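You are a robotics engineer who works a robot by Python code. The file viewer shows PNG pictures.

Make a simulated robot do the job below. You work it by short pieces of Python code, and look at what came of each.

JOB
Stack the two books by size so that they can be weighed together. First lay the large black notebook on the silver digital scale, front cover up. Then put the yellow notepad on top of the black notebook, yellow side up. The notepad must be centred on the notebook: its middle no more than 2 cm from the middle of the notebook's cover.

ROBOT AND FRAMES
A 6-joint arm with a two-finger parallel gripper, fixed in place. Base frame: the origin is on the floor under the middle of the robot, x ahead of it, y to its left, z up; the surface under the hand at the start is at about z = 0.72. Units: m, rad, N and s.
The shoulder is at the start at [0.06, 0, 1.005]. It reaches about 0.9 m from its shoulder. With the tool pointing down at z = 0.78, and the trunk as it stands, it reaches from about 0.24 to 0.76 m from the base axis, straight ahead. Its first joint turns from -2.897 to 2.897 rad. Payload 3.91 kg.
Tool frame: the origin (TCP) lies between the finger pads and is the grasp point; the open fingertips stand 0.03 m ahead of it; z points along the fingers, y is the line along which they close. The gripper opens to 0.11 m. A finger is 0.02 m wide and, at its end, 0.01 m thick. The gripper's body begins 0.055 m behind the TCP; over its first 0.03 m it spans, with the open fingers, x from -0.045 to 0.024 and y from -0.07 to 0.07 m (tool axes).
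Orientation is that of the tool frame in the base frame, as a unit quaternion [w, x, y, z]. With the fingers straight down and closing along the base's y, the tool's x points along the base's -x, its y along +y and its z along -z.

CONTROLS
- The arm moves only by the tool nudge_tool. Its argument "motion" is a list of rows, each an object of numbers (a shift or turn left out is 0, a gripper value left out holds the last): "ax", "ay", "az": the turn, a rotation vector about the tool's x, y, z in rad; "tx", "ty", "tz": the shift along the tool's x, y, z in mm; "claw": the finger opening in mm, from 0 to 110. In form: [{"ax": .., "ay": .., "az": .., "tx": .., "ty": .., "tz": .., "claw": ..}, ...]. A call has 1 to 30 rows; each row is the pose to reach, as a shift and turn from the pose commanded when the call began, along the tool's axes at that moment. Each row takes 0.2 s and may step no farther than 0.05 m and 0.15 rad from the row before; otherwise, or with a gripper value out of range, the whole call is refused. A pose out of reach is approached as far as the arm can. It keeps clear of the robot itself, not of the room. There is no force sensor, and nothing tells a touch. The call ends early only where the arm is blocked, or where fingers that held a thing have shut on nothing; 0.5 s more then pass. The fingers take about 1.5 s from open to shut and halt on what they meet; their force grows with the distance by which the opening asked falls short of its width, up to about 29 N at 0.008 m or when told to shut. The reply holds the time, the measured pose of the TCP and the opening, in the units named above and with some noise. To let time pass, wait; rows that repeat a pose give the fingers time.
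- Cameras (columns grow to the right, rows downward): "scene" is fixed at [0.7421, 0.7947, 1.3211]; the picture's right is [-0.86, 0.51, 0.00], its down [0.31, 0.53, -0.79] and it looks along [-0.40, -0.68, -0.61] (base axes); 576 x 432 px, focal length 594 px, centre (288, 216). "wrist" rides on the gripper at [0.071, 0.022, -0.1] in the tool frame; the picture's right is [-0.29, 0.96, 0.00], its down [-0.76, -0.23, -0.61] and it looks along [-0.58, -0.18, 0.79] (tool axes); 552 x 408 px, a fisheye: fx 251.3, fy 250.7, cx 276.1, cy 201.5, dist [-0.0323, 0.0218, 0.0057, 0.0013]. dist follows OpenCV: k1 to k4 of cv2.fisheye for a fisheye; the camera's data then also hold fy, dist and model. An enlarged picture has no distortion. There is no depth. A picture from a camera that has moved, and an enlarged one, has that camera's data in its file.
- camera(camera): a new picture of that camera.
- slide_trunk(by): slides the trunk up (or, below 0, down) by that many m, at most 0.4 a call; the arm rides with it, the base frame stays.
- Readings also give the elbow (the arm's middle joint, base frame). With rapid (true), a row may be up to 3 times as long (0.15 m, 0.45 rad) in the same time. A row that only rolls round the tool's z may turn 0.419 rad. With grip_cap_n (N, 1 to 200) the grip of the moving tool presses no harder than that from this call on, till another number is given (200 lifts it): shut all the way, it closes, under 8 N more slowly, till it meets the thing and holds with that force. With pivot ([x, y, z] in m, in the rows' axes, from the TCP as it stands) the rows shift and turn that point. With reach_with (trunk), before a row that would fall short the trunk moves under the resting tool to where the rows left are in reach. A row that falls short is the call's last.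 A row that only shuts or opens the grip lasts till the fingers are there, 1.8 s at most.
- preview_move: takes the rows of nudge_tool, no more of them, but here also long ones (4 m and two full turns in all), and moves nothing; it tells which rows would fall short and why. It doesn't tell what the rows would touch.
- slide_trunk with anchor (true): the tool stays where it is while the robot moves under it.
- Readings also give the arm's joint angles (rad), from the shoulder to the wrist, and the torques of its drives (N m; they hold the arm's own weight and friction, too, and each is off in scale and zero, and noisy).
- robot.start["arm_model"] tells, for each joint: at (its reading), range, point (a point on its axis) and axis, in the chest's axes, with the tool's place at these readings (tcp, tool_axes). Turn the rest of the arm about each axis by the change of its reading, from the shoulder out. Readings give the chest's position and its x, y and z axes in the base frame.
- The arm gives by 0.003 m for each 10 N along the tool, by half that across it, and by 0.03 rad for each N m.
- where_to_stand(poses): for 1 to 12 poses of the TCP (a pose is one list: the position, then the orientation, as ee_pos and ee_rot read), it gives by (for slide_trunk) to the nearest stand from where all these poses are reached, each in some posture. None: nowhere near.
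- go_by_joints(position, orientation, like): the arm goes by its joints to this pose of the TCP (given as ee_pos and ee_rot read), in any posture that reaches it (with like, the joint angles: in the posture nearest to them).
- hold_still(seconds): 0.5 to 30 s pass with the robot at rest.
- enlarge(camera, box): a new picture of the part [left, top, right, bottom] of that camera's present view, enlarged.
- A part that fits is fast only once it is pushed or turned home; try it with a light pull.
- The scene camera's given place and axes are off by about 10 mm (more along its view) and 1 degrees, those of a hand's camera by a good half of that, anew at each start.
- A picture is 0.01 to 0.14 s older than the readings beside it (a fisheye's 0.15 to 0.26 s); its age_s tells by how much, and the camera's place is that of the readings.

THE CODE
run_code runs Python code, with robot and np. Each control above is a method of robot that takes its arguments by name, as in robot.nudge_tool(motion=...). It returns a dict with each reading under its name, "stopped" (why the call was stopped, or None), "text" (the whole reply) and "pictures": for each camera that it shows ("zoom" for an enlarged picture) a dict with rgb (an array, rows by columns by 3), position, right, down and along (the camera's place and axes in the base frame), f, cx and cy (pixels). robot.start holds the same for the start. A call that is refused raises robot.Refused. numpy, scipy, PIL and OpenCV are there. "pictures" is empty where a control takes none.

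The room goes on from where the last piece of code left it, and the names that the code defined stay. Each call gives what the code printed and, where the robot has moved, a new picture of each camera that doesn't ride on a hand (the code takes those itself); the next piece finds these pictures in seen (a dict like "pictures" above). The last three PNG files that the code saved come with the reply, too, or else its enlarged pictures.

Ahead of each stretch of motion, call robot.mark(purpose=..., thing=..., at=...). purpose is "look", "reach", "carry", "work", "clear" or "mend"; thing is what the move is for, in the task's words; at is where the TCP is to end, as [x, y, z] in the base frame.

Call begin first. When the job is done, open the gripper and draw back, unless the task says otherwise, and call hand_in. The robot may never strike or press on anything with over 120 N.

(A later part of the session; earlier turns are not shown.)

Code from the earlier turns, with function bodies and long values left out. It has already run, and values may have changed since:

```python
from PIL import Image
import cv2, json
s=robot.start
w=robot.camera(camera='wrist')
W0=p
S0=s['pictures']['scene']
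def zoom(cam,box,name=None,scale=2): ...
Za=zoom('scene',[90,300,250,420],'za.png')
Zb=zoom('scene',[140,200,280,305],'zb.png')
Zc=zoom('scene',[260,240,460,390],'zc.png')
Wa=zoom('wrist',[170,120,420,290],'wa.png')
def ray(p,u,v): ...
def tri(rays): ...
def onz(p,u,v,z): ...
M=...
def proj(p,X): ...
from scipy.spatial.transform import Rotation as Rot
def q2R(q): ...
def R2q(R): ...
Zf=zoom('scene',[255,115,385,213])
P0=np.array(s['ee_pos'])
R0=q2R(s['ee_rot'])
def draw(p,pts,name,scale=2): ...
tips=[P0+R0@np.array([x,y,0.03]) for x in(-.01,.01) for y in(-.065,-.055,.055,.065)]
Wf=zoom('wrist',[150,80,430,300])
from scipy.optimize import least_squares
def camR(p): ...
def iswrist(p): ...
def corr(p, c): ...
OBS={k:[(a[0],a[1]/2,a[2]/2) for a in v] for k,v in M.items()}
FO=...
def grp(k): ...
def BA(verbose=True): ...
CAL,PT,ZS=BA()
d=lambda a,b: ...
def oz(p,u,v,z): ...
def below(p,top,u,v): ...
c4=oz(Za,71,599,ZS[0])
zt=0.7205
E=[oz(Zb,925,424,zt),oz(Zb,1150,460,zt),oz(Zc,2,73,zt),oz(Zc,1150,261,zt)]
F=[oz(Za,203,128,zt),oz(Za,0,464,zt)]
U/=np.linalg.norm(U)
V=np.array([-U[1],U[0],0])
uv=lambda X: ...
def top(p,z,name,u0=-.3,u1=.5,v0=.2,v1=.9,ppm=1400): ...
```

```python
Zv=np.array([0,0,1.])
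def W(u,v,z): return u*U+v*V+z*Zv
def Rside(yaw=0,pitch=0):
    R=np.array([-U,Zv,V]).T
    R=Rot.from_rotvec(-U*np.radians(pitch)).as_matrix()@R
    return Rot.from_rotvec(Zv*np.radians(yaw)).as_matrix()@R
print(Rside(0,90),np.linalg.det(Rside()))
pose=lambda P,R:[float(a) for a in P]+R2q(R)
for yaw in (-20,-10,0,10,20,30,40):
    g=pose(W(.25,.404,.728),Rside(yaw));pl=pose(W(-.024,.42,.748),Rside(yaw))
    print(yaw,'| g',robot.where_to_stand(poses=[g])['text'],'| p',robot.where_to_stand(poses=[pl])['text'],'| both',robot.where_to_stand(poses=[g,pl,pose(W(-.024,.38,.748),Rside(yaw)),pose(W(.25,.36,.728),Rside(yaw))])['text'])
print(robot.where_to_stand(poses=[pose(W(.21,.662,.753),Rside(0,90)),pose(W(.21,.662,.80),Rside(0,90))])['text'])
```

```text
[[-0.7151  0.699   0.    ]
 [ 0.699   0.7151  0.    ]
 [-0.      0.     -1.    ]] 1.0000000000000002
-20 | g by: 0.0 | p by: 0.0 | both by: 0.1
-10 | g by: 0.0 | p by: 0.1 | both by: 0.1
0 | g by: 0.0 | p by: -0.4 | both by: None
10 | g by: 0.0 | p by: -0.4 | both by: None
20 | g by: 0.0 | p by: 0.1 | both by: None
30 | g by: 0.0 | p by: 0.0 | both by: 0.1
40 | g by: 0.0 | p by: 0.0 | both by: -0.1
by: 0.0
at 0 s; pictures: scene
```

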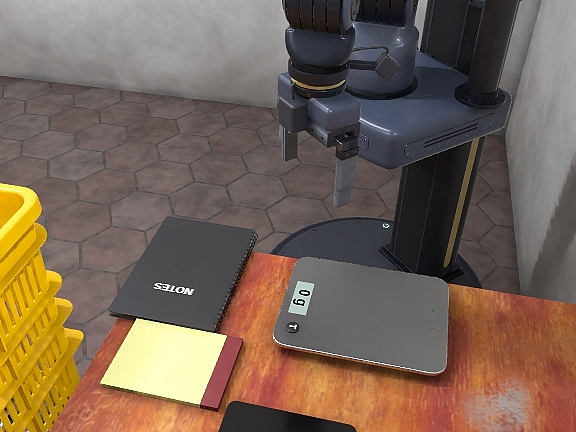

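```python
AM=s['arm_model'];JI=[0,1,3,4,5,6]
def FK(q,chz=1.0048,pts=False):
    R=np.eye(3);t=np.zeros(3);out=[]
    for i in range(7):
        a=np.array(AM['axis'][i]);p=np.array(AM['point'][i])
        out.append(R@p+t)
        if i==2: continue
        Ri=Rot.from_rotvec(a/np.linalg.norm(a)*(q[i]-AM['at'][i])).as_matrix()
        t=R@(p-Ri@p)+t;R=R@Ri
    C=np.array(s['chest axes']).T;c=np.array([.0014,.0007,chz])
    P=C@(R@np.array(AM['tcp'])+t)+c;RR=C@R@np.array(AM['tool_axes']).T
    if pts: return [C@o+c for o in out]
    return P,RR
def IK(P,R,q0,chz=1.0048):
    def f(x):
        q=np.zeros(7);q[JI]=x;p,r=FK(q,chz)
        return np.r_[p-P,0.3*Rot.from_matrix(r@R.T).as_rotvec()]
    o=least_squares(f,np.array(q0)[JI],method='lm');q=np.zeros(7);q[JI]=o.x
    return q,np.linalg.norm(o.fun)
from scipy.spatial.transform import Slerp
def track(Pa,Ra,Pb,Rb,q,chz,n=12):
    sl=Slerp([0,1],Rot.from_matrix([Ra,Rb]))
    for t in np.linspace(0,1,n+1)[1:]:
        q,e=IK(Pa+(Pb-Pa)*t,sl(t).as_matrix(),q,chz)
    return q
q0=np.array(s['joint angles']);print(FK(q0))
for dz in (0,0.1,.14):
  for yaw in (-30,-20,-10,0,20,30,40):
    R=Rside(yaw);ch=1.0048+dz
    qg=track(P0,R0,W(.25,.404,.728),R,q0,ch)
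    qg0=IK(W(.25,.404,.728)-.05*R[:,2],R,qg,ch)[0]
    qp=track(W(.25,.404,.728),R,W(-.024,.42,.748),R,qg,ch)
    qp0=IK(W(-.024,.42,.748)-.04*R[:,2],R,qp,ch)[0]
    print(dz,yaw,np.round(qg[JI],2),round(qg0[5],2),np.round(qp[JI],2),round(qp0[5],2))
def rows_to(poses,Pc,Rc):
    rows=[]
    for P,R,g in poses:
        t=Rc.T@(P-Pc)*1000;a=Rot.from_matrix(Rc.T@R).as_rotvec()
        r=dict(tx=float(t[0]),ty=float(t[1]),tz=float(t[2]),ax=float(a[0]),ay=float(a[1]),az=float(a[2]))
        if g is not None:r['claw']=float(g)
        rows.append(r)
    return rows
for yaw in (-20,0,30):
    R=Rside(yaw)
    print(yaw,robot.preview_move(motion=rows_to([(W(.25,.36,.85),Rside(yaw,45),None),(W(.25,.404,.728)-.05*R[:,2],R,None),(W(.25,.404,.728),R,None),(W(.25,.404,.78),R,None),(W(-.024,.42,.78),R,None),(W(-.024,.42,.748),R,None),(W(-.024,.42,.748)-.04*R[:,2],R,None)],P0,R0))['text'])
```

```text
(array([0.3819, 0.275 , 0.9168]), array([[-1.    , -0.0024, -0.0004],
       [-0.0024,  1.    , -0.0004],
       [ 0.0004, -0.0004, -1.    ]]))
0 -30 [-0.28  1.59  1.94  3.15  1.95 -1.57] 2.13 [-1.5   1.47  1.87  4.38  1.64 -1.38] 1.62
0 -20 [-0.12  1.58  1.92  2.79  1.91 -1.69] 2.05 [-1.44  1.5   1.95  4.15  1.74 -1.31] 1.72
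0 -10 [ 0.02  1.56  1.89  2.48  1.81 -1.76] 1.87 [-1.33  1.54  2.    3.89  1.87 -1.3 ] 1.89
0 0 [ 0.12  1.53  1.83  2.21  1.71 -1.75] 1.71 [-1.17  1.57  2.04  3.56  2.   -1.39] 2.1
0 20 [ 0.22  1.49  1.67  1.77  1.57 -1.59] 1.57 [-0.78  1.57  2.04  2.74  2.01 -1.75] 2.11
0 30 [ 0.24  1.49  1.57  1.59  1.57 -1.48] 1.58 [-0.63  1.54  2.    2.41  1.88 -1.84] 1.9
0 40 [ 0.23  1.49  1.46  1.42  1.6  -1.38] 1.63 [-0.51  1.51  1.95  2.14  1.74 -1.83] 1.73
0.1 -30 [-0.28  1.85  1.65  3.15  1.93 -1.57] 2.08 [-1.5   1.75  1.61  4.38  1.64 -1.37] 1.62
0.1 -20 [-0.12  1.85  1.64  2.79  1.9  -1.69] 2.01 [-1.44  1.78  1.67  4.15  1.74 -1.31] 1.72
0.1 -10 [ 0.02  1.83  1.61  2.48  1.8  -1.75] 1.85 [-1.33  1.81  1.72  3.89  1.87 -1.31] 1.88
0.1 0 [ 0.12  1.81  1.55  2.21  1.7  -1.75] 1.71 [-1.17  1.84  1.75  3.55  1.99 -1.4 ] 2.07
0.1 20 [ 0.22  1.77  1.4   1.77  1.58 -1.6 ] 1.57 [-0.78  1.84  1.75  2.74  1.99 -1.74] 2.07
0.1 30 [ 0.24  1.76  1.3   1.59  1.57 -1.49] 1.58 [-0.63  1.81  1.72  2.41  1.87 -1.83] 1.89
0.1 40 [ 0.23  1.77  1.19  1.42  1.6  -1.39] 1.63 [-0.51  1.78  1.68  2.14  1.74 -1.83] 1.72
0.14 -30 [-0.28  1.96  1.52  0.01 -1.9   1.57] -2.04 [-1.5   1.85  1.48  1.23 -1.64  1.76] -1.61
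0.14 -20 [-0.12  1.95  1.51  2.8   1.87 -1.68] 1.98 [-1.44  1.88  1.55  4.15  1.73 -1.33] 1.71
0.14 -10 [ 0.02  1.93  1.48  2.48  1.78 -1.73] 1.83 [-1.33  1.91  1.6   3.88  1.85 -1.33] 1.86
0.14 0 [ 0.12  1.91  1.43  2.21  1.69 -1.73] 1.69 [-1.17  1.94  1.63  3.55  1.96 -1.41] 2.04
0.14 20 [ 0.22  1.88  1.27  1.77  1.57 -1.58] 1.57 [-0.78  1.94  1.63  2.75  1.97 -1.73] 2.04
0.14 30 [ 0.24  1.87  1.17  1.59  1.57 -1.47] 1.58 [-0.63  1.91  1.6   2.41  1.85 -1.81] 1.87
0.14 40 [ 0.23  1.88  1.06  1.42  1.6  -1.37] 1.64 [-0.51  1.88  1.55  2.14  1.73 -1.82] 1.72
-20 would fall short: row 2, 5, 6, 7 (row 2: joint 5 at its end (1 is at the shoulder); short by 0.004 m and 0.035 rad; the last pose is in reach with the trunk moved by 0.05 m; with reach_with the robot looks for a place from which the rows are in reach)
0 would fall short: row 5, 6, 7 (row 5: joint 5 at its end (1 is at the shoulder); short by 0.138 m and 0.0 rad; the last pose is in reach with the trunk moved by -0.15 m; with reach_with the robot looks for a place from which the rows are in reach)
30 would fall short: row 6, 7 (row 6: the arm would meet the robot's body; short by 0.024 m and 0.0 rad; the last pose is in reach with the trunk moved by 0.05 m; with reach_with the robot looks for a place from which the rows are in reach)
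at 0 s; pictures: scene
```

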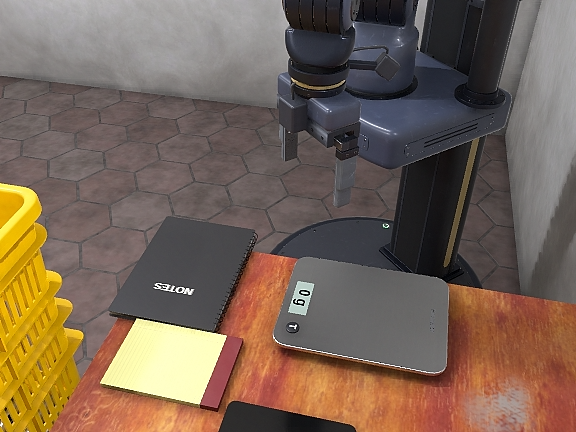

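```python
for yaw,ug in ((25,.299),(30,.305),(35,.308),(40,.31)):
    R=Rside(yaw);G=W(ug,.404,.728);D=W(-.024-.251,.017,.02);zt_=R[:,2]
    L=[(W(.30,.36,.85),Rside(yaw,45),None),(G-.05*zt_,R,None),(G,R,None),(G+.05*Zv,R,None),(G+D+.03*Zv,R,None),(G+D,R,None),(G+D-.045*zt_,R,None),(G+D-.045*zt_+.06*Zv,R,None)]
    print(yaw,robot.preview_move(motion=rows_to(L,P0,R0))['text'])
    print('  ',robot.where_to_stand(poses=[pose(a,b) for a,b,_ in L]+[pose(W(.21,.662,.753),Rside(0,90)),pose(W(.21,.662,.82),Rside(0,90))])['text'])
    for ch in (1.0048,1.1048):
        q=q0;Pa,Ra=P0,R0;o=[]
        for a,b,_ in L:
            q=track(Pa,Ra,a,b,q,ch);Pa,Ra=a,b;o.append(np.round(q[[1,4,5]],2))
        print('  ',o)
```

```text
25 would fall short: row 7, 8 (row 7: the arm would meet the robot's body; short by 0.039 m and 0.0 rad; the last pose is in reach with the trunk moved by -0.05 m; with reach_with the robot looks for a place from which the rows are in reach)
   by: None
   [array([0.72, 1.15, 0.88]), array([1.49, 1.48, 1.59]), array([1.49, 1.61, 1.56]), array([1.35, 1.61, 1.56]), array([1.45, 2.33, 1.84]), array([1.54, 2.33, 1.86]), array([1.59, 2.13, 1.86]), array([1.41, 2.14, 1.84])]
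   [array([1.01, 1.35, 0.81]), array([1.76, 1.48, 1.58]), array([1.76, 1.61, 1.56]), array([1.63, 1.61, 1.57]), array([1.73, 2.33, 1.86]), array([1.81, 2.33, 1.85]), array([1.86, 2.14, 1.85]), array([1.7 , 2.13, 1.86])]
30 would fall short: row 7, 8 (row 7: the arm would meet the robot's body; short by 0.035 m and 0.0 rad; the last pose is in reach with the trunk moved by -0.05 m; with reach_with the robot looks for a place from which the rows are in reach)
   by: -0.1
   [array([0.74, 1.08, 0.93]), array([1.5 , 1.4 , 1.61]), array([1.5 , 1.52, 1.58]), array([1.36, 1.52, 1.58]), array([1.43, 2.18, 1.76]), array([1.52, 2.17, 1.77]), array([1.55, 1.98, 1.75]), array([1.37, 1.99, 1.73])]
   [array([1.02, 1.25, 0.84]), array([1.77, 1.4 , 1.61]), array([1.77, 1.52, 1.58]), array([1.63, 1.52, 1.58]), array([1.71, 2.17, 1.78]), array([1.79, 2.17, 1.77]), array([1.82, 1.98, 1.75]), array([1.67, 1.98, 1.75])]
35 every row is in reach
   by: 0.0
   [array([0.76, 1.01, 0.99]), array([1.51, 1.33, 1.65]), array([1.51, 1.44, 1.61]), array([1.37, 1.44, 1.62]), array([1.41, 2.05, 1.7 ]), array([1.5 , 2.04, 1.71]), array([1.52, 1.86, 1.68]), array([1.33, 1.87, 1.66])]
   [array([1.03, 1.15, 0.88]), array([1.79, 1.33, 1.65]), array([1.78, 1.44, 1.61]), array([1.64, 1.43, 1.61]), array([1.69, 2.04, 1.71]), array([1.77, 2.04, 1.71]), array([1.79, 1.86, 1.67]), array([1.63, 1.86, 1.68])]
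40 every row is in reach
   by: 0.0
   [array([0.78, 0.94, 1.04]), array([1.53, 1.26, 1.69]), array([1.52, 1.36, 1.65]), array([1.39, 1.36, 1.65]), array([1.39, 1.93, 1.65]), array([1.48, 1.93, 1.65]), array([1.49, 1.76, 1.62]), array([1.31, 1.76, 1.61])]
   [array([1.04, 1.06, 0.92]), array([1.8 , 1.26, 1.69]), array([1.79, 1.36, 1.65]), array([1.65, 1.36, 1.64]), array([1.68, 1.93, 1.66]), array([1.76, 1.93, 1.66]), array([1.77, 1.75, 1.62]), array([1.61, 1.75, 1.62])]
at 0 s; pictures: scene
```

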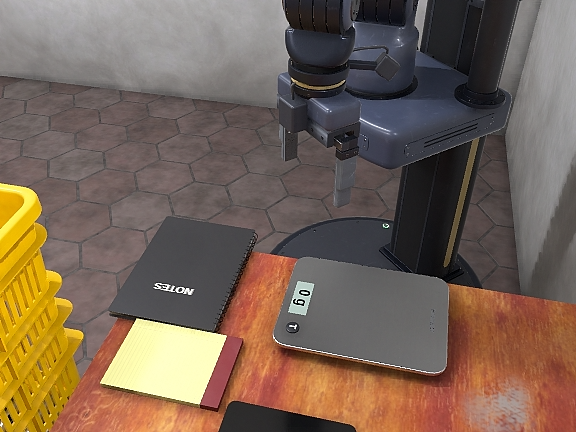

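```python
from scipy.special import comb
Pc=P0.copy();Rc=R0.copy()
def bez(C,t):
    n=len(C)-1;return sum(comb(n,i)*t**i*(1-t)**(n-i)*np.array(C[i]) for i in range(n+1))
def sample(fn,dp=.035,dr=.12,nmin=2,ramp=2):
    ts=np.linspace(0,1,401);L=[fn(t) for t in ts]
    c=[0]
    for a,b in zip(L[:-1],L[1:]):
        c.append(c[-1]+max(np.linalg.norm(b[0]-a[0])/dp,Rot.from_matrix(a[1].T@b[1]).magnitude()/dr,1e-9))
    n=nmin
    while True:
        wts=np.array([min(1,(i+1)/(ramp+1),(n-i)/(ramp+1)) for i in range(n)])
        if wts.sum()>=c[-1]:break
        n+=1
    ss=np.cumsum(wts)/wts.sum()*c[-1]
    return [fn(float(np.interp(x,c,ts))) for x in ss]
def slerp(Ra,Rb,t): return Ra@Rot.from_rotvec(Rot.from_matrix(Ra.T@Rb).as_rotvec()*np.clip(t,0,1)).as_matrix()
LOG=[]
def go(L,**kw):
    global Pc,Rc,last
    r=robot.nudge_tool(motion=rows_to(L,Pc,Rc),**kw)
    Pc,Rc=L[-1][0].copy(),L[-1][1].copy();last=r;LOG.append(r)
    print(r['text']);print('stopped',r['stopped'])
    print('uvz',uv(np.array(r['ee_pos'])),'err',uv(np.array(r['ee_pos'])-Pc),'rot err(tool)',Rot.from_matrix(Rc.T@q2R(r['ee_rot'])).as_rotvec())
    return r
def hand_pts(P,R,g):
    h=g/2000
    pts=[(x,sy*y,z) for x in(-.01,.01) for sy in(-1,1) for y,z in((h,.03),(h+.01,.03),(h+.015,0),(h+.015,-.05))]
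    pts+=[(x,y,z) for x in(-.05,.03) for y in(-.075,0,.075) for z in(-.055,-.11)]
    pts+=[(x,y,z) for x in(.055,.09) for y in(0,.045) for z in(-.08,-.13)]
    pts+=[(x,y,z) for x in(-.05,.05) for y in(-.05,.05) for z in(-.15,-.25)]
    return np.array([uv(P+R@np.array(p)) for p in pts])
def boxd(pts,lo,hi): return np.linalg.norm(np.maximum(0,np.maximum(np.array(lo)-pts,pts-np.array(hi))),axis=1).min()
RG=Rside(35);G=W(.312,.4025,.728);ZT=RG[:,2];PRE=G-.06*ZT
C=[Pc,W(.27,.37,.92),PRE-.03*ZT+.03*Zv,PRE]
Ra=Rc.copy()
L1=sample(lambda t:(bez(C,t),slerp(Ra,RG,t/.92),110-62*min(1,t/.7)))
q=q0
for P,R,g in L1:
    hp=hand_pts(P,R,g);q,e=IK(P,R,q)
    print(uv(P),round(g),round(boxd(hp,(.17,.403,.72),(.325,.61,.735)),3),round(boxd(hp,(-1,.44,0),(.312,1,.742)),3),np.round(q[JI],2))
print(robot.preview_move(motion=rows_to(L1,Pc,Rc))['text'])
```

```text
[0.0904 0.4598 0.9163] 108 0.152 0.143 [-0.68  0.52  1.65  0.03  0.95  0.66]
[0.1112 0.4494 0.9154] 105 0.145 0.14 [-0.6   0.49  1.7   0.09  0.89  0.55]
[0.1422 0.4341 0.9114] 100 0.135 0.134 [-0.47  0.46  1.77  0.23  0.81  0.33]
[0.1728 0.4192 0.904 ] 94 0.124 0.126 [-0.33  0.47  1.83  0.41  0.77  0.07]
[0.2026 0.4048 0.8933] 88 0.111 0.116 [-0.18  0.5   1.86  0.6   0.76 -0.22]
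[0.2307 0.3915 0.8796] 82 0.096 0.106 [-0.04  0.56  1.86  0.78  0.8  -0.5 ]
[0.2559 0.3798 0.8638] 76 0.082 0.097 [ 0.08  0.65  1.84  0.92  0.87 -0.72]
[0.2781 0.3699 0.8465] 70 0.068 0.088 [ 0.19  0.76  1.81  1.02  0.97 -0.89]
[0.2973 0.3616 0.8283] 64 0.056 0.081 [ 0.27  0.87  1.75  1.08  1.07 -1.02]
[0.3136 0.3551 0.8099] 57 0.045 0.075 [ 0.34  0.99  1.68  1.12  1.17 -1.1 ]
[0.3267 0.3504 0.7917] 51 0.038 0.073 [ 0.39  1.1   1.61  1.16  1.28 -1.16]
[0.3368 0.3475 0.7745] 48 0.034 0.072 [ 0.43  1.21  1.53  1.19  1.39 -1.2 ]
[0.3438 0.3464 0.7589] 48 0.033 0.072 [ 0.45  1.32  1.44  1.22  1.49 -1.23]
[0.3476 0.3471 0.7453] 48 0.031 0.07 [ 0.46  1.42  1.36  1.26  1.6  -1.24]
[0.3484 0.3487 0.7378] 48 0.029 0.067 [ 0.46  1.49  1.31  1.29  1.67 -1.24]
[0.3464 0.3534 0.728 ] 48 0.028 0.062 [ 0.45  1.51  1.29  1.3   1.66 -1.25]
every row is in reach
at 0 s; pictures: scene
```

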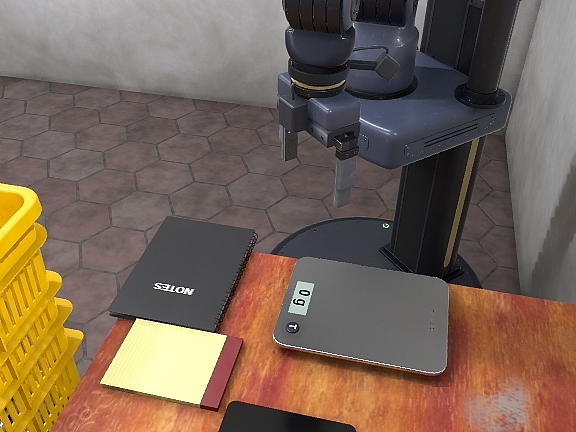

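```python
robot.mark(purpose='reach',thing='large black notebook',at=[float(a) for a in G])
r1=go(L1)
P1,R1=np.array(r1['ee_pos']),q2R(r1['ee_rot'])
W1=robot.camera(camera='wrist')['pictures']['wrist']
def tipsof(P,R,g): return [P+R@np.array([x,y,0.03]) for x in(-.0092,.0092) for y in(-g/2,g/2)]
draw(corr(W1,CAL),list(PT.values())+tipsof(P1,R1,r1['gripper_width'])+[W(.3242,.4029,.7335),W(.311,.44,.722)],'w1.png')
Z1=zoom('scene',[120,150,260,255])
draw(corr(Z1,CAL),tipsof(P1,R1,r1['gripper_width']),'z1.png')
```

```text
time: 4.2
ee_pos: [0.4933, 0.0087, 0.7261]
ee_rot: [0.058, 0.057, 0.706, 0.703]
gripper_width: 0.0474
joint angles: [0.45, 1.515, 0.0, 1.293, 1.3, 1.662, -1.253]
joint torques: [0.34, -19.07, -1.23, -1.37, 0.29, 1.24, 0.01]
elbow: [0.3844, -0.1579, 1.0524]
joints allow a turn about the tool's z of: [4.189, -1.745]
trunk travel left (down, up): [-0.445, 0.145]
chest position: [0.0007, -0.0005, 1.006]
chest axes: [[1.0, 0.0, -0.001], [0.0, 1.0, 0.0001], [0.001, -0.0001, 1.0]]
stopped None
uvz [0.3467 0.351  0.7261] err [ 0.0003 -0.0023 -0.0019] rot err(tool) [ 0.0041  0.0002 -0.0018]
at 4 s; pictures: scene, w1.png, z1.png
```

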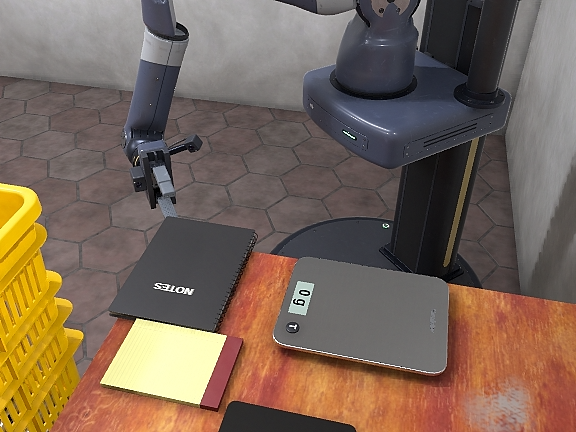

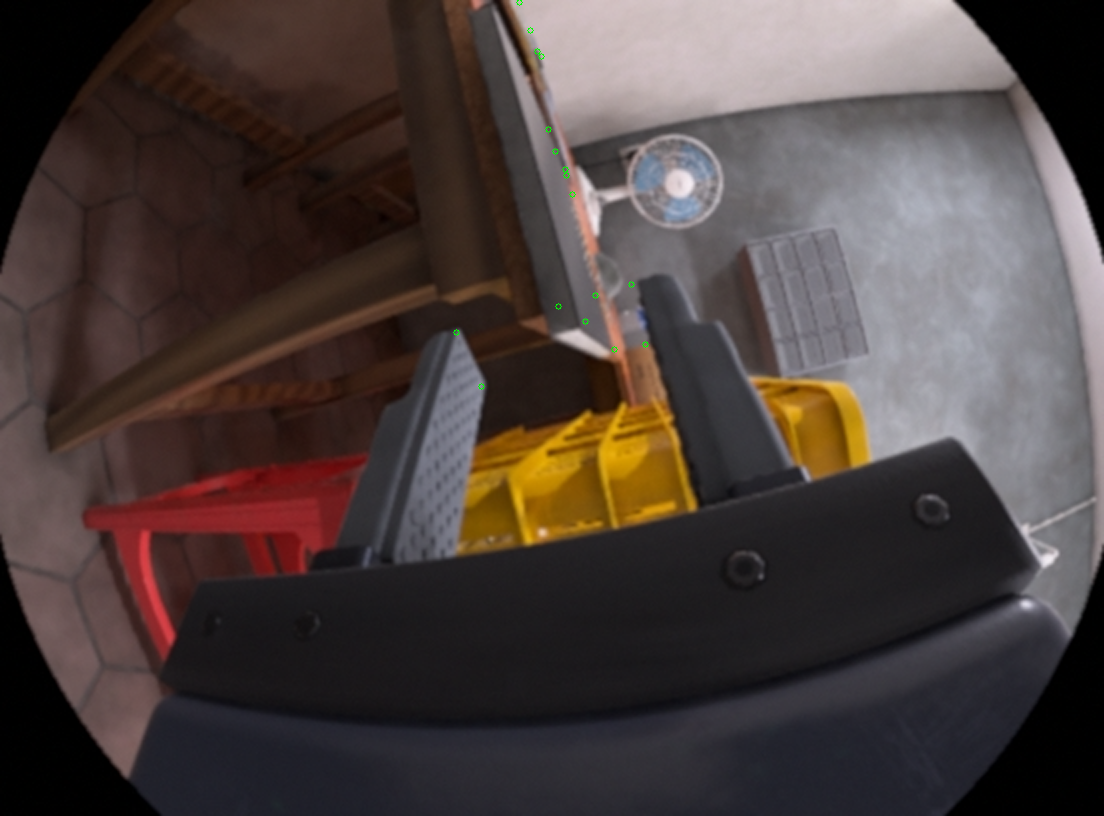

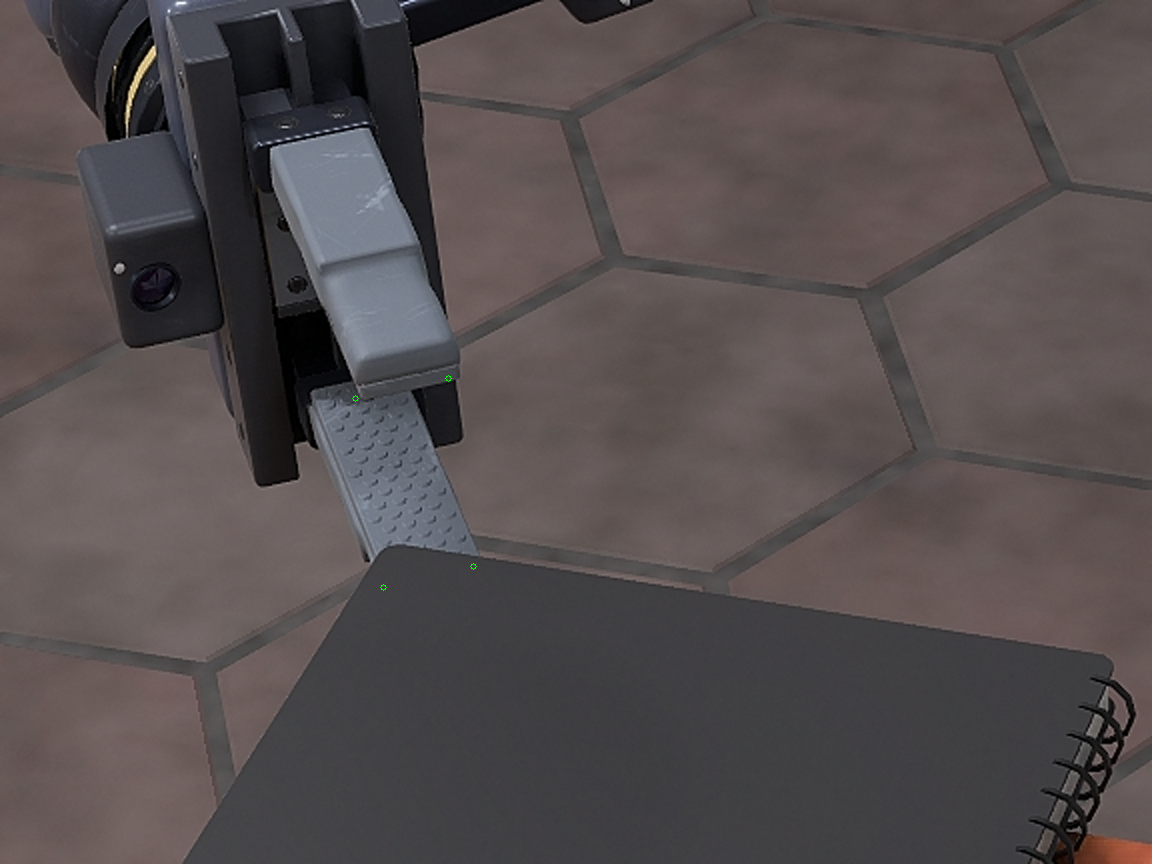

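```python
W1a=zoom('wrist',[210,100,350,220]);draw(corr(W1a,CAL),list(PT.values())+tipsof(P1,R1,r1['gripper_width'])+[W(.3242,.4029,.7335),W(.311,.44,.722)],'w1a.png')
W1b=zoom('wrist',[190,0,330,110]);draw(corr(W1b,CAL),list(PT.values()),'w1b.png')
for z in (W1,W1a,W1b): print({a:b for a,b in z.items() if a!='rgb'})
print(R1.T@(W1['position']-P1),R0.T@(W0['position']-P0))
print(R1.T@camR(W1),R0.T@camR(W0))
print(FK(r1['joint angles'],1.006)[0],P1)
```

```text
{'position': array([ 0.4071, -0.0768,  0.7492]), 'right': array([ 0.2855, -0.0458,  0.9573]), 'down': array([ 0.6522, -0.7227, -0.2291]), 'along': array([ 0.7022,  0.6898, -0.1765]), 'f': 251.3, 'cx': 276.1, 'cy': 201.5, 'fy': 250.7, 'dist': array([-0.0323,  0.0218,  0.0057,  0.0013]), 'model': 'fisheye', 'age_s': 0.222}
{'position': array([ 0.4071, -0.0768,  0.7492]), 'right': array([ 0.2855, -0.0458,  0.9573]), 'down': array([ 0.6522, -0.7227, -0.2291]), 'along': array([ 0.7022,  0.6898, -0.1765]), 'f': 902.8, 'cx': 259.5, 'cy': 442.7, 'age_s': 0.222}
{'position': array([ 0.4071, -0.0768,  0.7492]), 'right': array([ 0.2855, -0.0458,  0.9573]), 'down': array([ 0.6522, -0.7227, -0.2291]), 'along': array([ 0.7022,  0.6898, -0.1765]), 'f': 723.0, 'cx': 343.8, 'cy': 818.3, 'age_s': 0.222}
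[ 0.0712  0.0228 -0.0984] [ 0.0715  0.0217 -0.0998]
[[-0.2909 -0.7603 -0.5808]
 [ 0.9568 -0.2329 -0.1742]
 [-0.0028 -0.6063  0.7952]] [[-0.2912 -0.7605 -0.5803]
 [ 0.9567 -0.2318 -0.1763]
 [-0.0004 -0.6065  0.7951]]
[0.4938 0.0091 0.7288] [0.4933 0.0087 0.7261]
at 4 s; pictures: w1a.png, w1b.png
```

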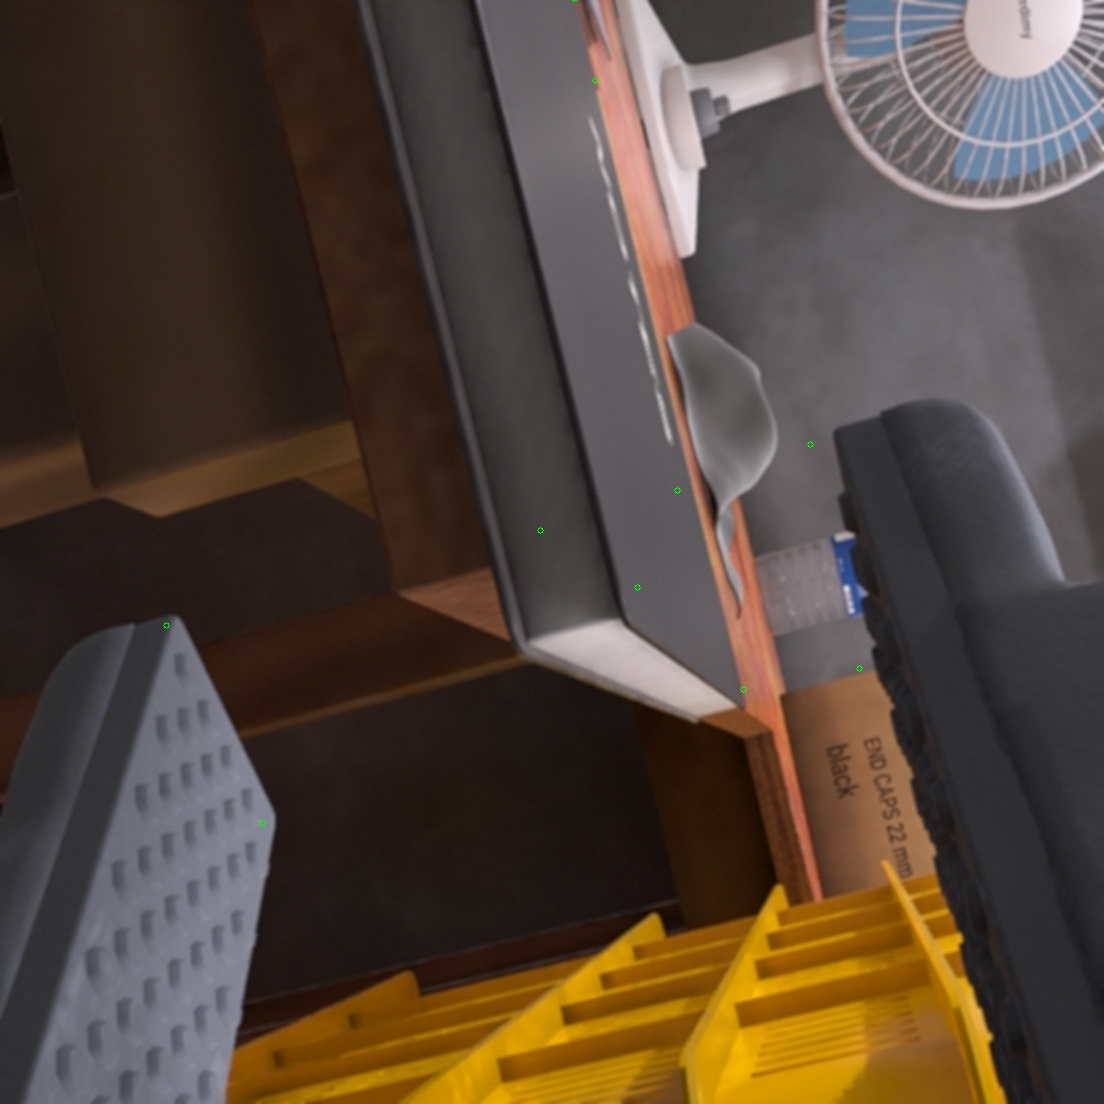

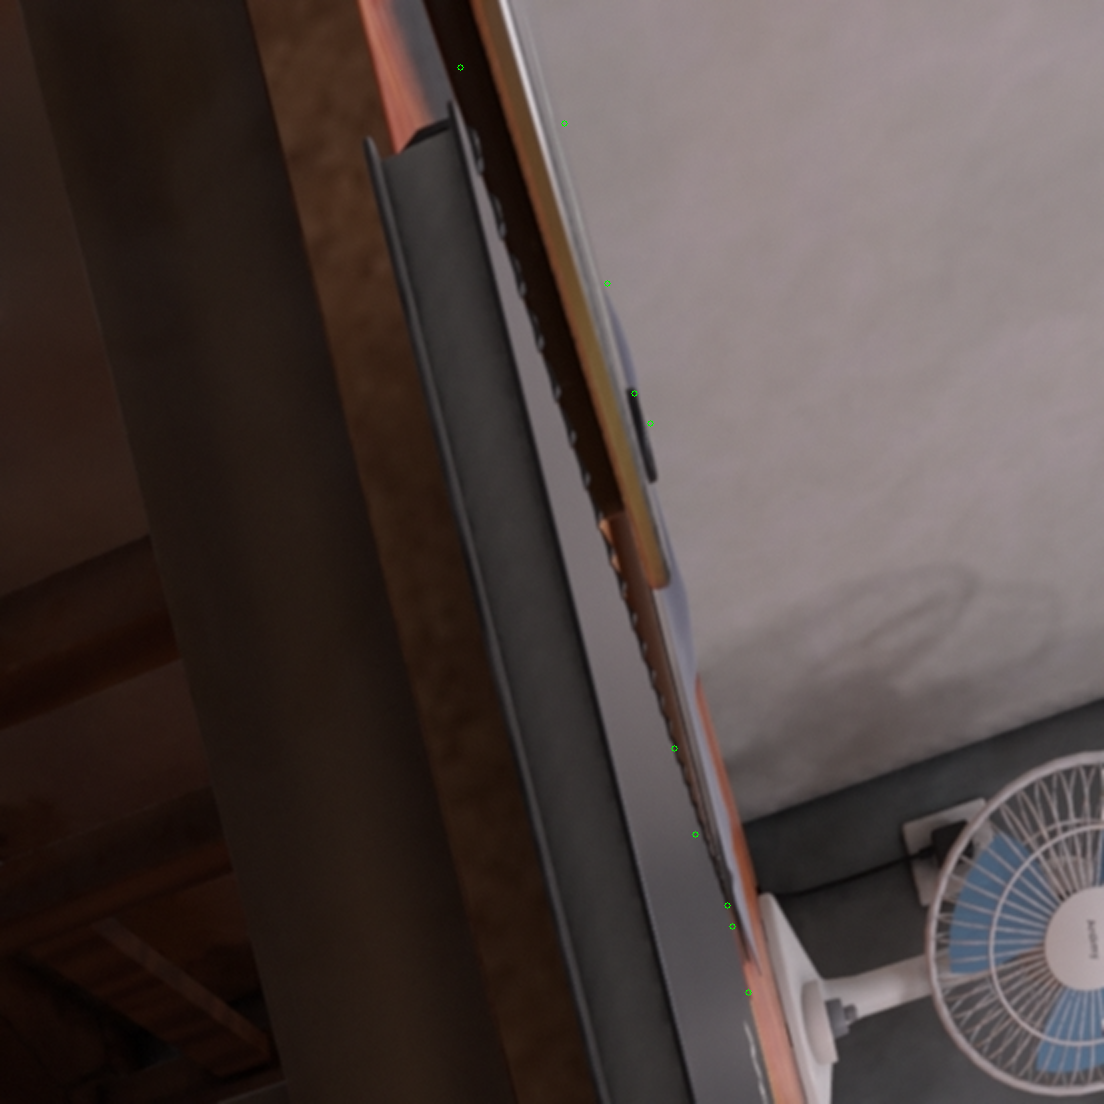

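```python
TC=np.array([.0713,.0219,-.0998]);RTC=Rot.from_matrix([R1.T@camR(W1),R0.T@camR(W0)]).mean().as_matrix()
def toolpose(p):
    R=camR(p)@RTC.T;return np.array(p['position'])-R@TC,R
P1c,R1c=toolpose(W1);print(uv(P1c),uv(Pc))
def add(k,p,u,v): OBS.setdefault(k,[]).append((p,u/2,v/2))
add('nb_open_out',Zb,219,130);add('nb_open_out',W1a,627,621)
add('nb_open_in',W1a,745,707)
add('nb_sp_out',W1b,449,90)
add('T',W1b,646,433)
h=0.024
FO+=[(Z1,360/2,399/2,P1c,R1c,-1,h),(Z1,459/2,379/2,P1c,R1c,1,h),
     (W1a,176/2,613/2,P1c,R1c,1,-h),(W1a,277/2,820/2,P1c,R1c,-1,-h),(W1a,833/2,430/2,P1c,R1c,1,h)]
CAL,PT,ZS=BA()
print(d('pad_red_near','pad_red_far'),d('pad_ry_near','pad_ry_far'),d('pad_red_near','pad_y_near'),d('nb_sp_out','nb_sp_in'),d('nb_sp_in','nb_open_in'))
for k in PT:print(k,uv(PT[k]))
print('pad bottom',uv(below(Za,PT['pad_red_far'],920,806)))
print('nb bottom',uv(below(W1a,PT['nb_open_out'],517,652)),uv(below(W1b,PT['nb_sp_out'],362,130)))
zt=below(W1a,PT['nb_open_out'],517,652)[2]
print([uv(e) for e in [oz(Zb,925,424,zt),oz(Zb,1150,460,zt),oz(Zc,2,73,zt),oz(Zc,1150,261,zt),oz(Za,203,128,zt),oz(Za,0,464,zt),oz(Wa,257,335,zt),oz(Wa,402,0,zt)]])
```

```text
[0.3461 0.3522 0.7271] [0.3464 0.3534 0.728 ]
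pad_red_near [0.5257 0.3401 0.728 ] [ 0.5  0.1 -0.3  1.2]
pad_red_far [0.599  0.4141 0.7279] [-0.2 -0.3  0.7 -0.1]
pad_ry_near [0.5414 0.3249 0.728 ] [ 0.2  0.1 -0.3  0.4]
pad_ry_far [0.6147 0.3992 0.728 ] [-0.3 -0.1  0.4 -0.6]
pad_y_near [0.6309 0.238  0.7282] [ 0.1  0.7 -1.2 -0.2]
disp1 [0.4168 0.298  0.7397] [ 0.5  0.1 -0.2  0.7]
disp2 [0.4003 0.3144 0.7398] [-0.1  0.1 -0.1 -0.2]
disp3 [0.4418 0.3565 0.7396] [-0.2 -0.3  0.5 -0.1]
disp4 [0.4588 0.3399 0.7397] [ 0.2  0.1 -0.2  0.3]
T [0.4676 0.3656 0.7411] [ 0.1  0.2 -0.2  0.2  0.2 -0.2]
nb_sp_out [0.4101 0.1626 0.732 ] [-0.5  0.8 -0.   0.7 -0.1 -0.6]
nb_sp_in [0.5548 0.3106 0.7319] [-0.1 -0.3  0.5  0.1]
nb_open_in [0.6603 0.2074 0.732 ] [-0.   0.1 -0.3  0.2 -0.3 -0.2]
H [0.2918 0.436  0.7398] [-0.3  0.3 -0.1 -0.2]
nb_open_out [0.5144 0.0585 0.732 ] [-0.   0.  -0.1 -0. ]
finger [ 0.1 -0.2]
finger [ 0.1 -0.4]
finger [-0.4 -0.5]
finger [0.6 0.3]
finger [ 0.6 -0.4]
finger [-0.2  0.7]
finger [ 0.2 -0.5]
finger [ 0.6 -0.3]
finger [-0.3 -0.5]
finger [0.7 0.3]
finger [-0.2 -0.9]
finger [-1.1  0.2]
cal [ 0.0001 -0.0068  0.0005 -0.0142  0.0135  0.0017 -0.0009 -0.0012  0.015  -0.002  -0.0037  0.0028  0.0298  0.0094  0.728   0.7397  0.7319  0.72  ]
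sd [0.0028 0.0031 0.0028 0.0037 0.0033 0.0028 0.0005 0.0007 0.0007 0.0028 0.0032 0.0026 0.0007 0.0002 0.0009 0.0009 0.0004 0.05  ]
0.1041520838509209 0.10437396809547826 0.1466110271321728 0.20691276962627805 0.14757106187493418
pad_red_near [0.1382 0.6107 0.728 ]
pad_red_far [0.139  0.7149 0.7279]
pad_ry_near [0.1601 0.6108 0.728 ]
pad_ry_far [0.1605 0.7152 0.728 ]
pad_y_near [0.2848 0.6112 0.7282]
disp1 [0.0898 0.5044 0.7397]
disp2 [0.0665 0.5046 0.7398]
disp3 [0.0668 0.5638 0.7396]
disp4 [0.0905 0.5638 0.7397]
T [0.0789 0.5882 0.7411]
nb_sp_out [0.1796 0.403  0.732 ]
nb_sp_in [0.1796 0.6099 0.7319]
nb_open_in [0.3272 0.6099 0.732 ]
H [-0.0961  0.5157  0.7398]
nb_open_out [0.327  0.4014 0.732 ]
pad bottom [0.1392 0.715  0.72  ]
nb bottom [0.3271 0.4014 0.722 ] [0.1797 0.4031 0.7217]
[array([0.1738, 0.4413, 0.722 ]), array([0.1312, 0.4413, 0.722 ]), array([0.1614, 0.441 , 0.722 ]), array([-0.133 ,  0.4424,  0.722 ]), array([0.3131, 0.6101, 0.722 ]), array([0.3135, 0.6885, 0.722 ]), array([0.1704, 0.4393, 0.722 ]), array([0.0632, 0.4399, 0.722 ])]
at 4 s; pictures: none, as the robot has not moved
```

```python
def line(Pb,Rb=None,g=None,**kw):
    Pa,Ra=Pc.copy(),Rc.copy();Rb=Ra if Rb is None else Rb
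    return sample(lambda t:(Pa+(Pb-Pa)*t,slerp(Ra,Rb,t),g),**kw)
G=W(.312,.406,.7276)
L=line(G,dp=.02)
L=[(P,R,g) for (P,R,_),g in zip(L,np.linspace(48,32,len(L)))]+[(G,RG,0)]
r2=go(L)
W2=robot.camera(camera='wrist')['pictures']['wrist'];print(uv(toolpose(W2)[0]))
W2a=zoom('wrist',[190,90,370,290],'w2a.png')
Z2=zoom('scene',[90,180,290,340],'z2.png')
```

```text
time: 6.4
ee_pos: [0.5054, 0.0705, 0.727]
ee_rot: [0.056, 0.059, 0.705, 0.704]
gripper_width: 0.0128
joint angles: [0.309, 1.506, 0.0, 1.335, 1.429, 1.613, -1.271]
joint torques: [-0.36, -19.34, -1.25, -1.66, 0.38, 1.57, 0.06]
elbow: [0.4028, -0.1093, 1.0576]
joints allow a turn about the tool's z of: [4.189, -1.745]
trunk travel left (down, up): [-0.445, 0.145]
chest position: [0.0008, -0.0003, 1.006]
chest axes: [[1.0, 0.0, -0.0011], [0.0, 1.0, -0.0001], [0.0011, 0.0001, 1.0]]
stopped None
uvz [0.3122 0.4037 0.727 ] err [ 0.0002 -0.0023 -0.0006] rot err(tool) [0.0018 0.0002 0.0041]
[0.3123 0.4038 0.7285]
at 6 s; pictures: scene, w2a.png, z2.png
```

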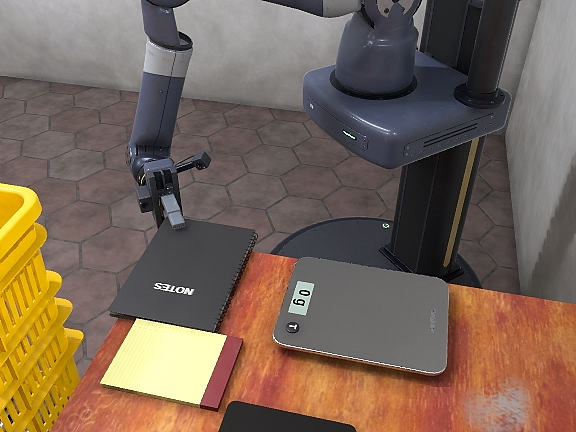

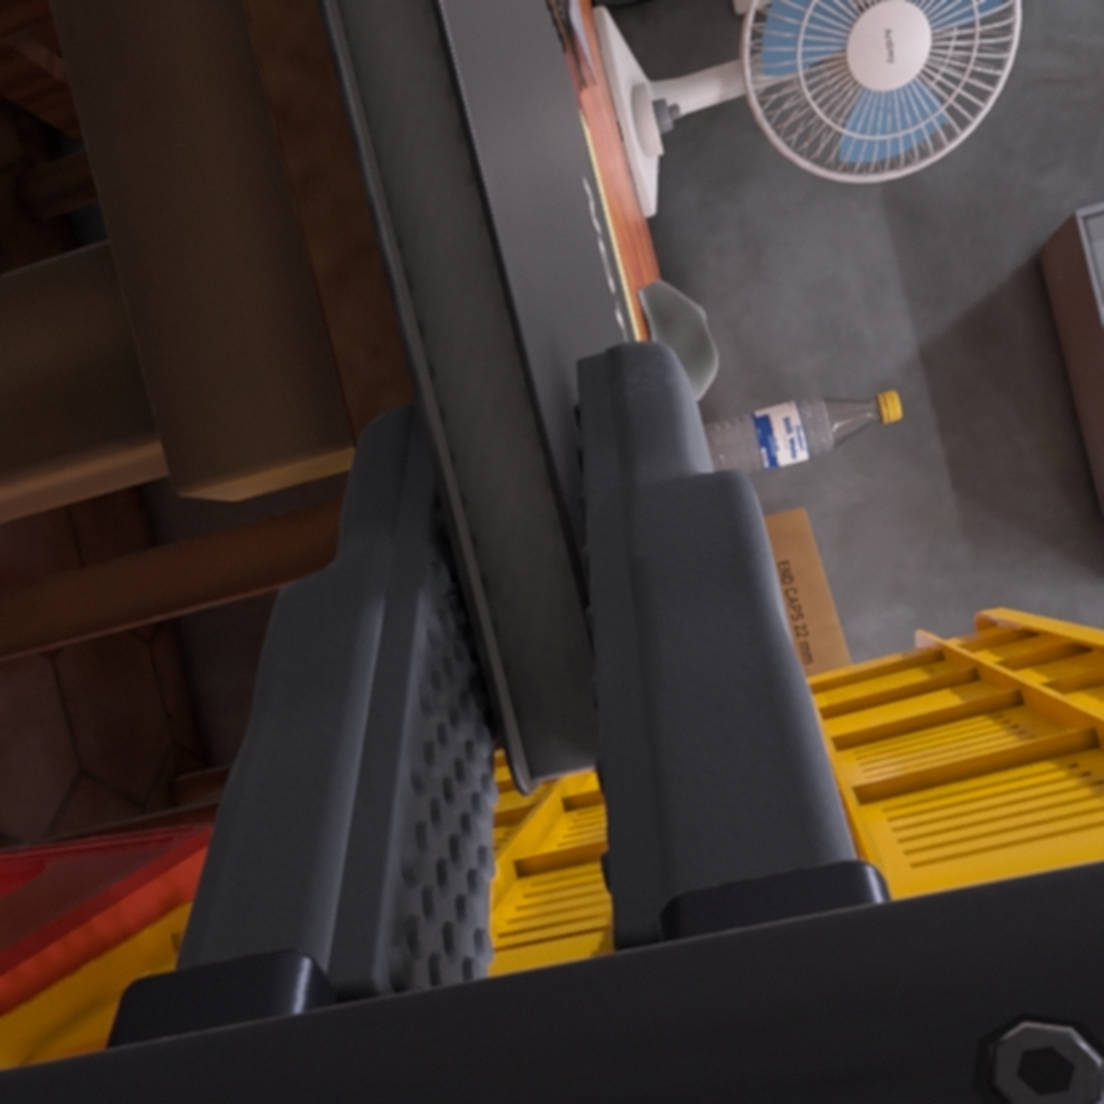

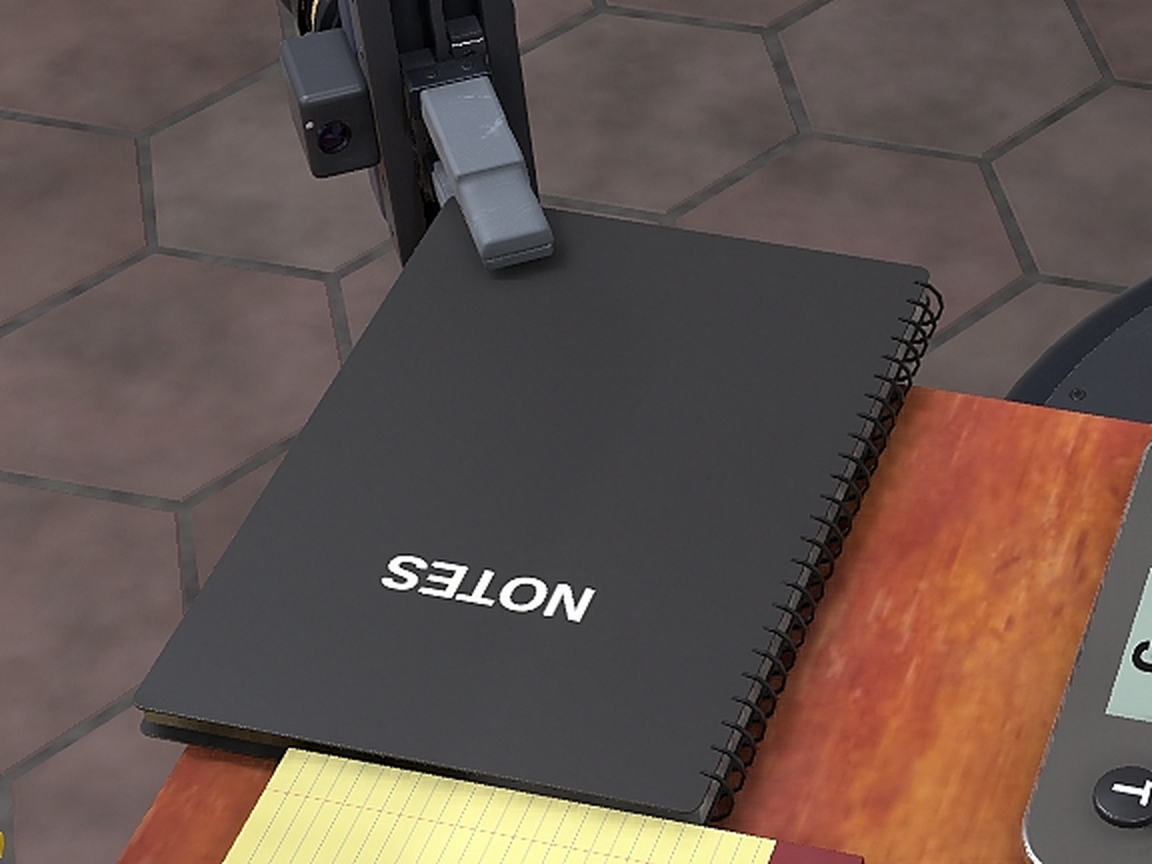

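```python
PLACE=W(.312-.253-.024,.406+.013,.7276+.0195)
robot.mark(purpose='carry',thing='large black notebook',at=[float(a) for a in PLACE])
C=[Pc.copy(),G+W(0,-.008,.025),G+W(0,-.006,.055),G+W(-.04,-.002,.062)]
r3=go(sample(lambda t:(bez(C,t),RG,0),dp=.02))
W3=robot.camera(camera='wrist')['pictures']['wrist'];print(uv(toolpose(W3)[0]))
Image.fromarray(W3['rgb']).resize((1104,816),Image.LANCZOS).save('w3.png')
Z3=zoom('scene',[110,160,330,325])
dP=toolpose(W3)[0]-toolpose(W2)[0]
NBK=['nb_sp_out','nb_open_out','nb_open_in','nb_sp_in']
draw(corr(Z3,CAL),[PT[k]+dP for k in NBK],'z3.png')
```

```text
time: 8.2
ee_pos: [0.4759, 0.0968, 0.7882]
ee_rot: [0.057, 0.059, 0.705, 0.704]
gripper_width: 0.0128
joint angles: [0.269, 1.321, 0.0, 1.583, 1.47, 1.593, -1.332]
joint torques: [0.22, -18.7, -0.88, -1.22, 0.45, 2.3, -0.01]
elbow: [0.3936, -0.0891, 1.124]
joints allow a turn about the tool's z of: [4.189, -1.571]
trunk travel left (down, up): [-0.445, 0.145]
chest position: [0.0008, -0.0001, 1.006]
chest axes: [[1.0, 0.0, -0.0011], [0.0, 1.0, -0.0003], [0.0011, 0.0003, 1.0]]
stopped None
uvz [0.2727 0.4019 0.7882] err [ 0.0007 -0.0021 -0.0014] rot err(tool) [ 0.0016 -0.0012  0.0027]
[0.2722 0.4023 0.7888]
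at 8 s; pictures: scene, w3.png, z3.png
```

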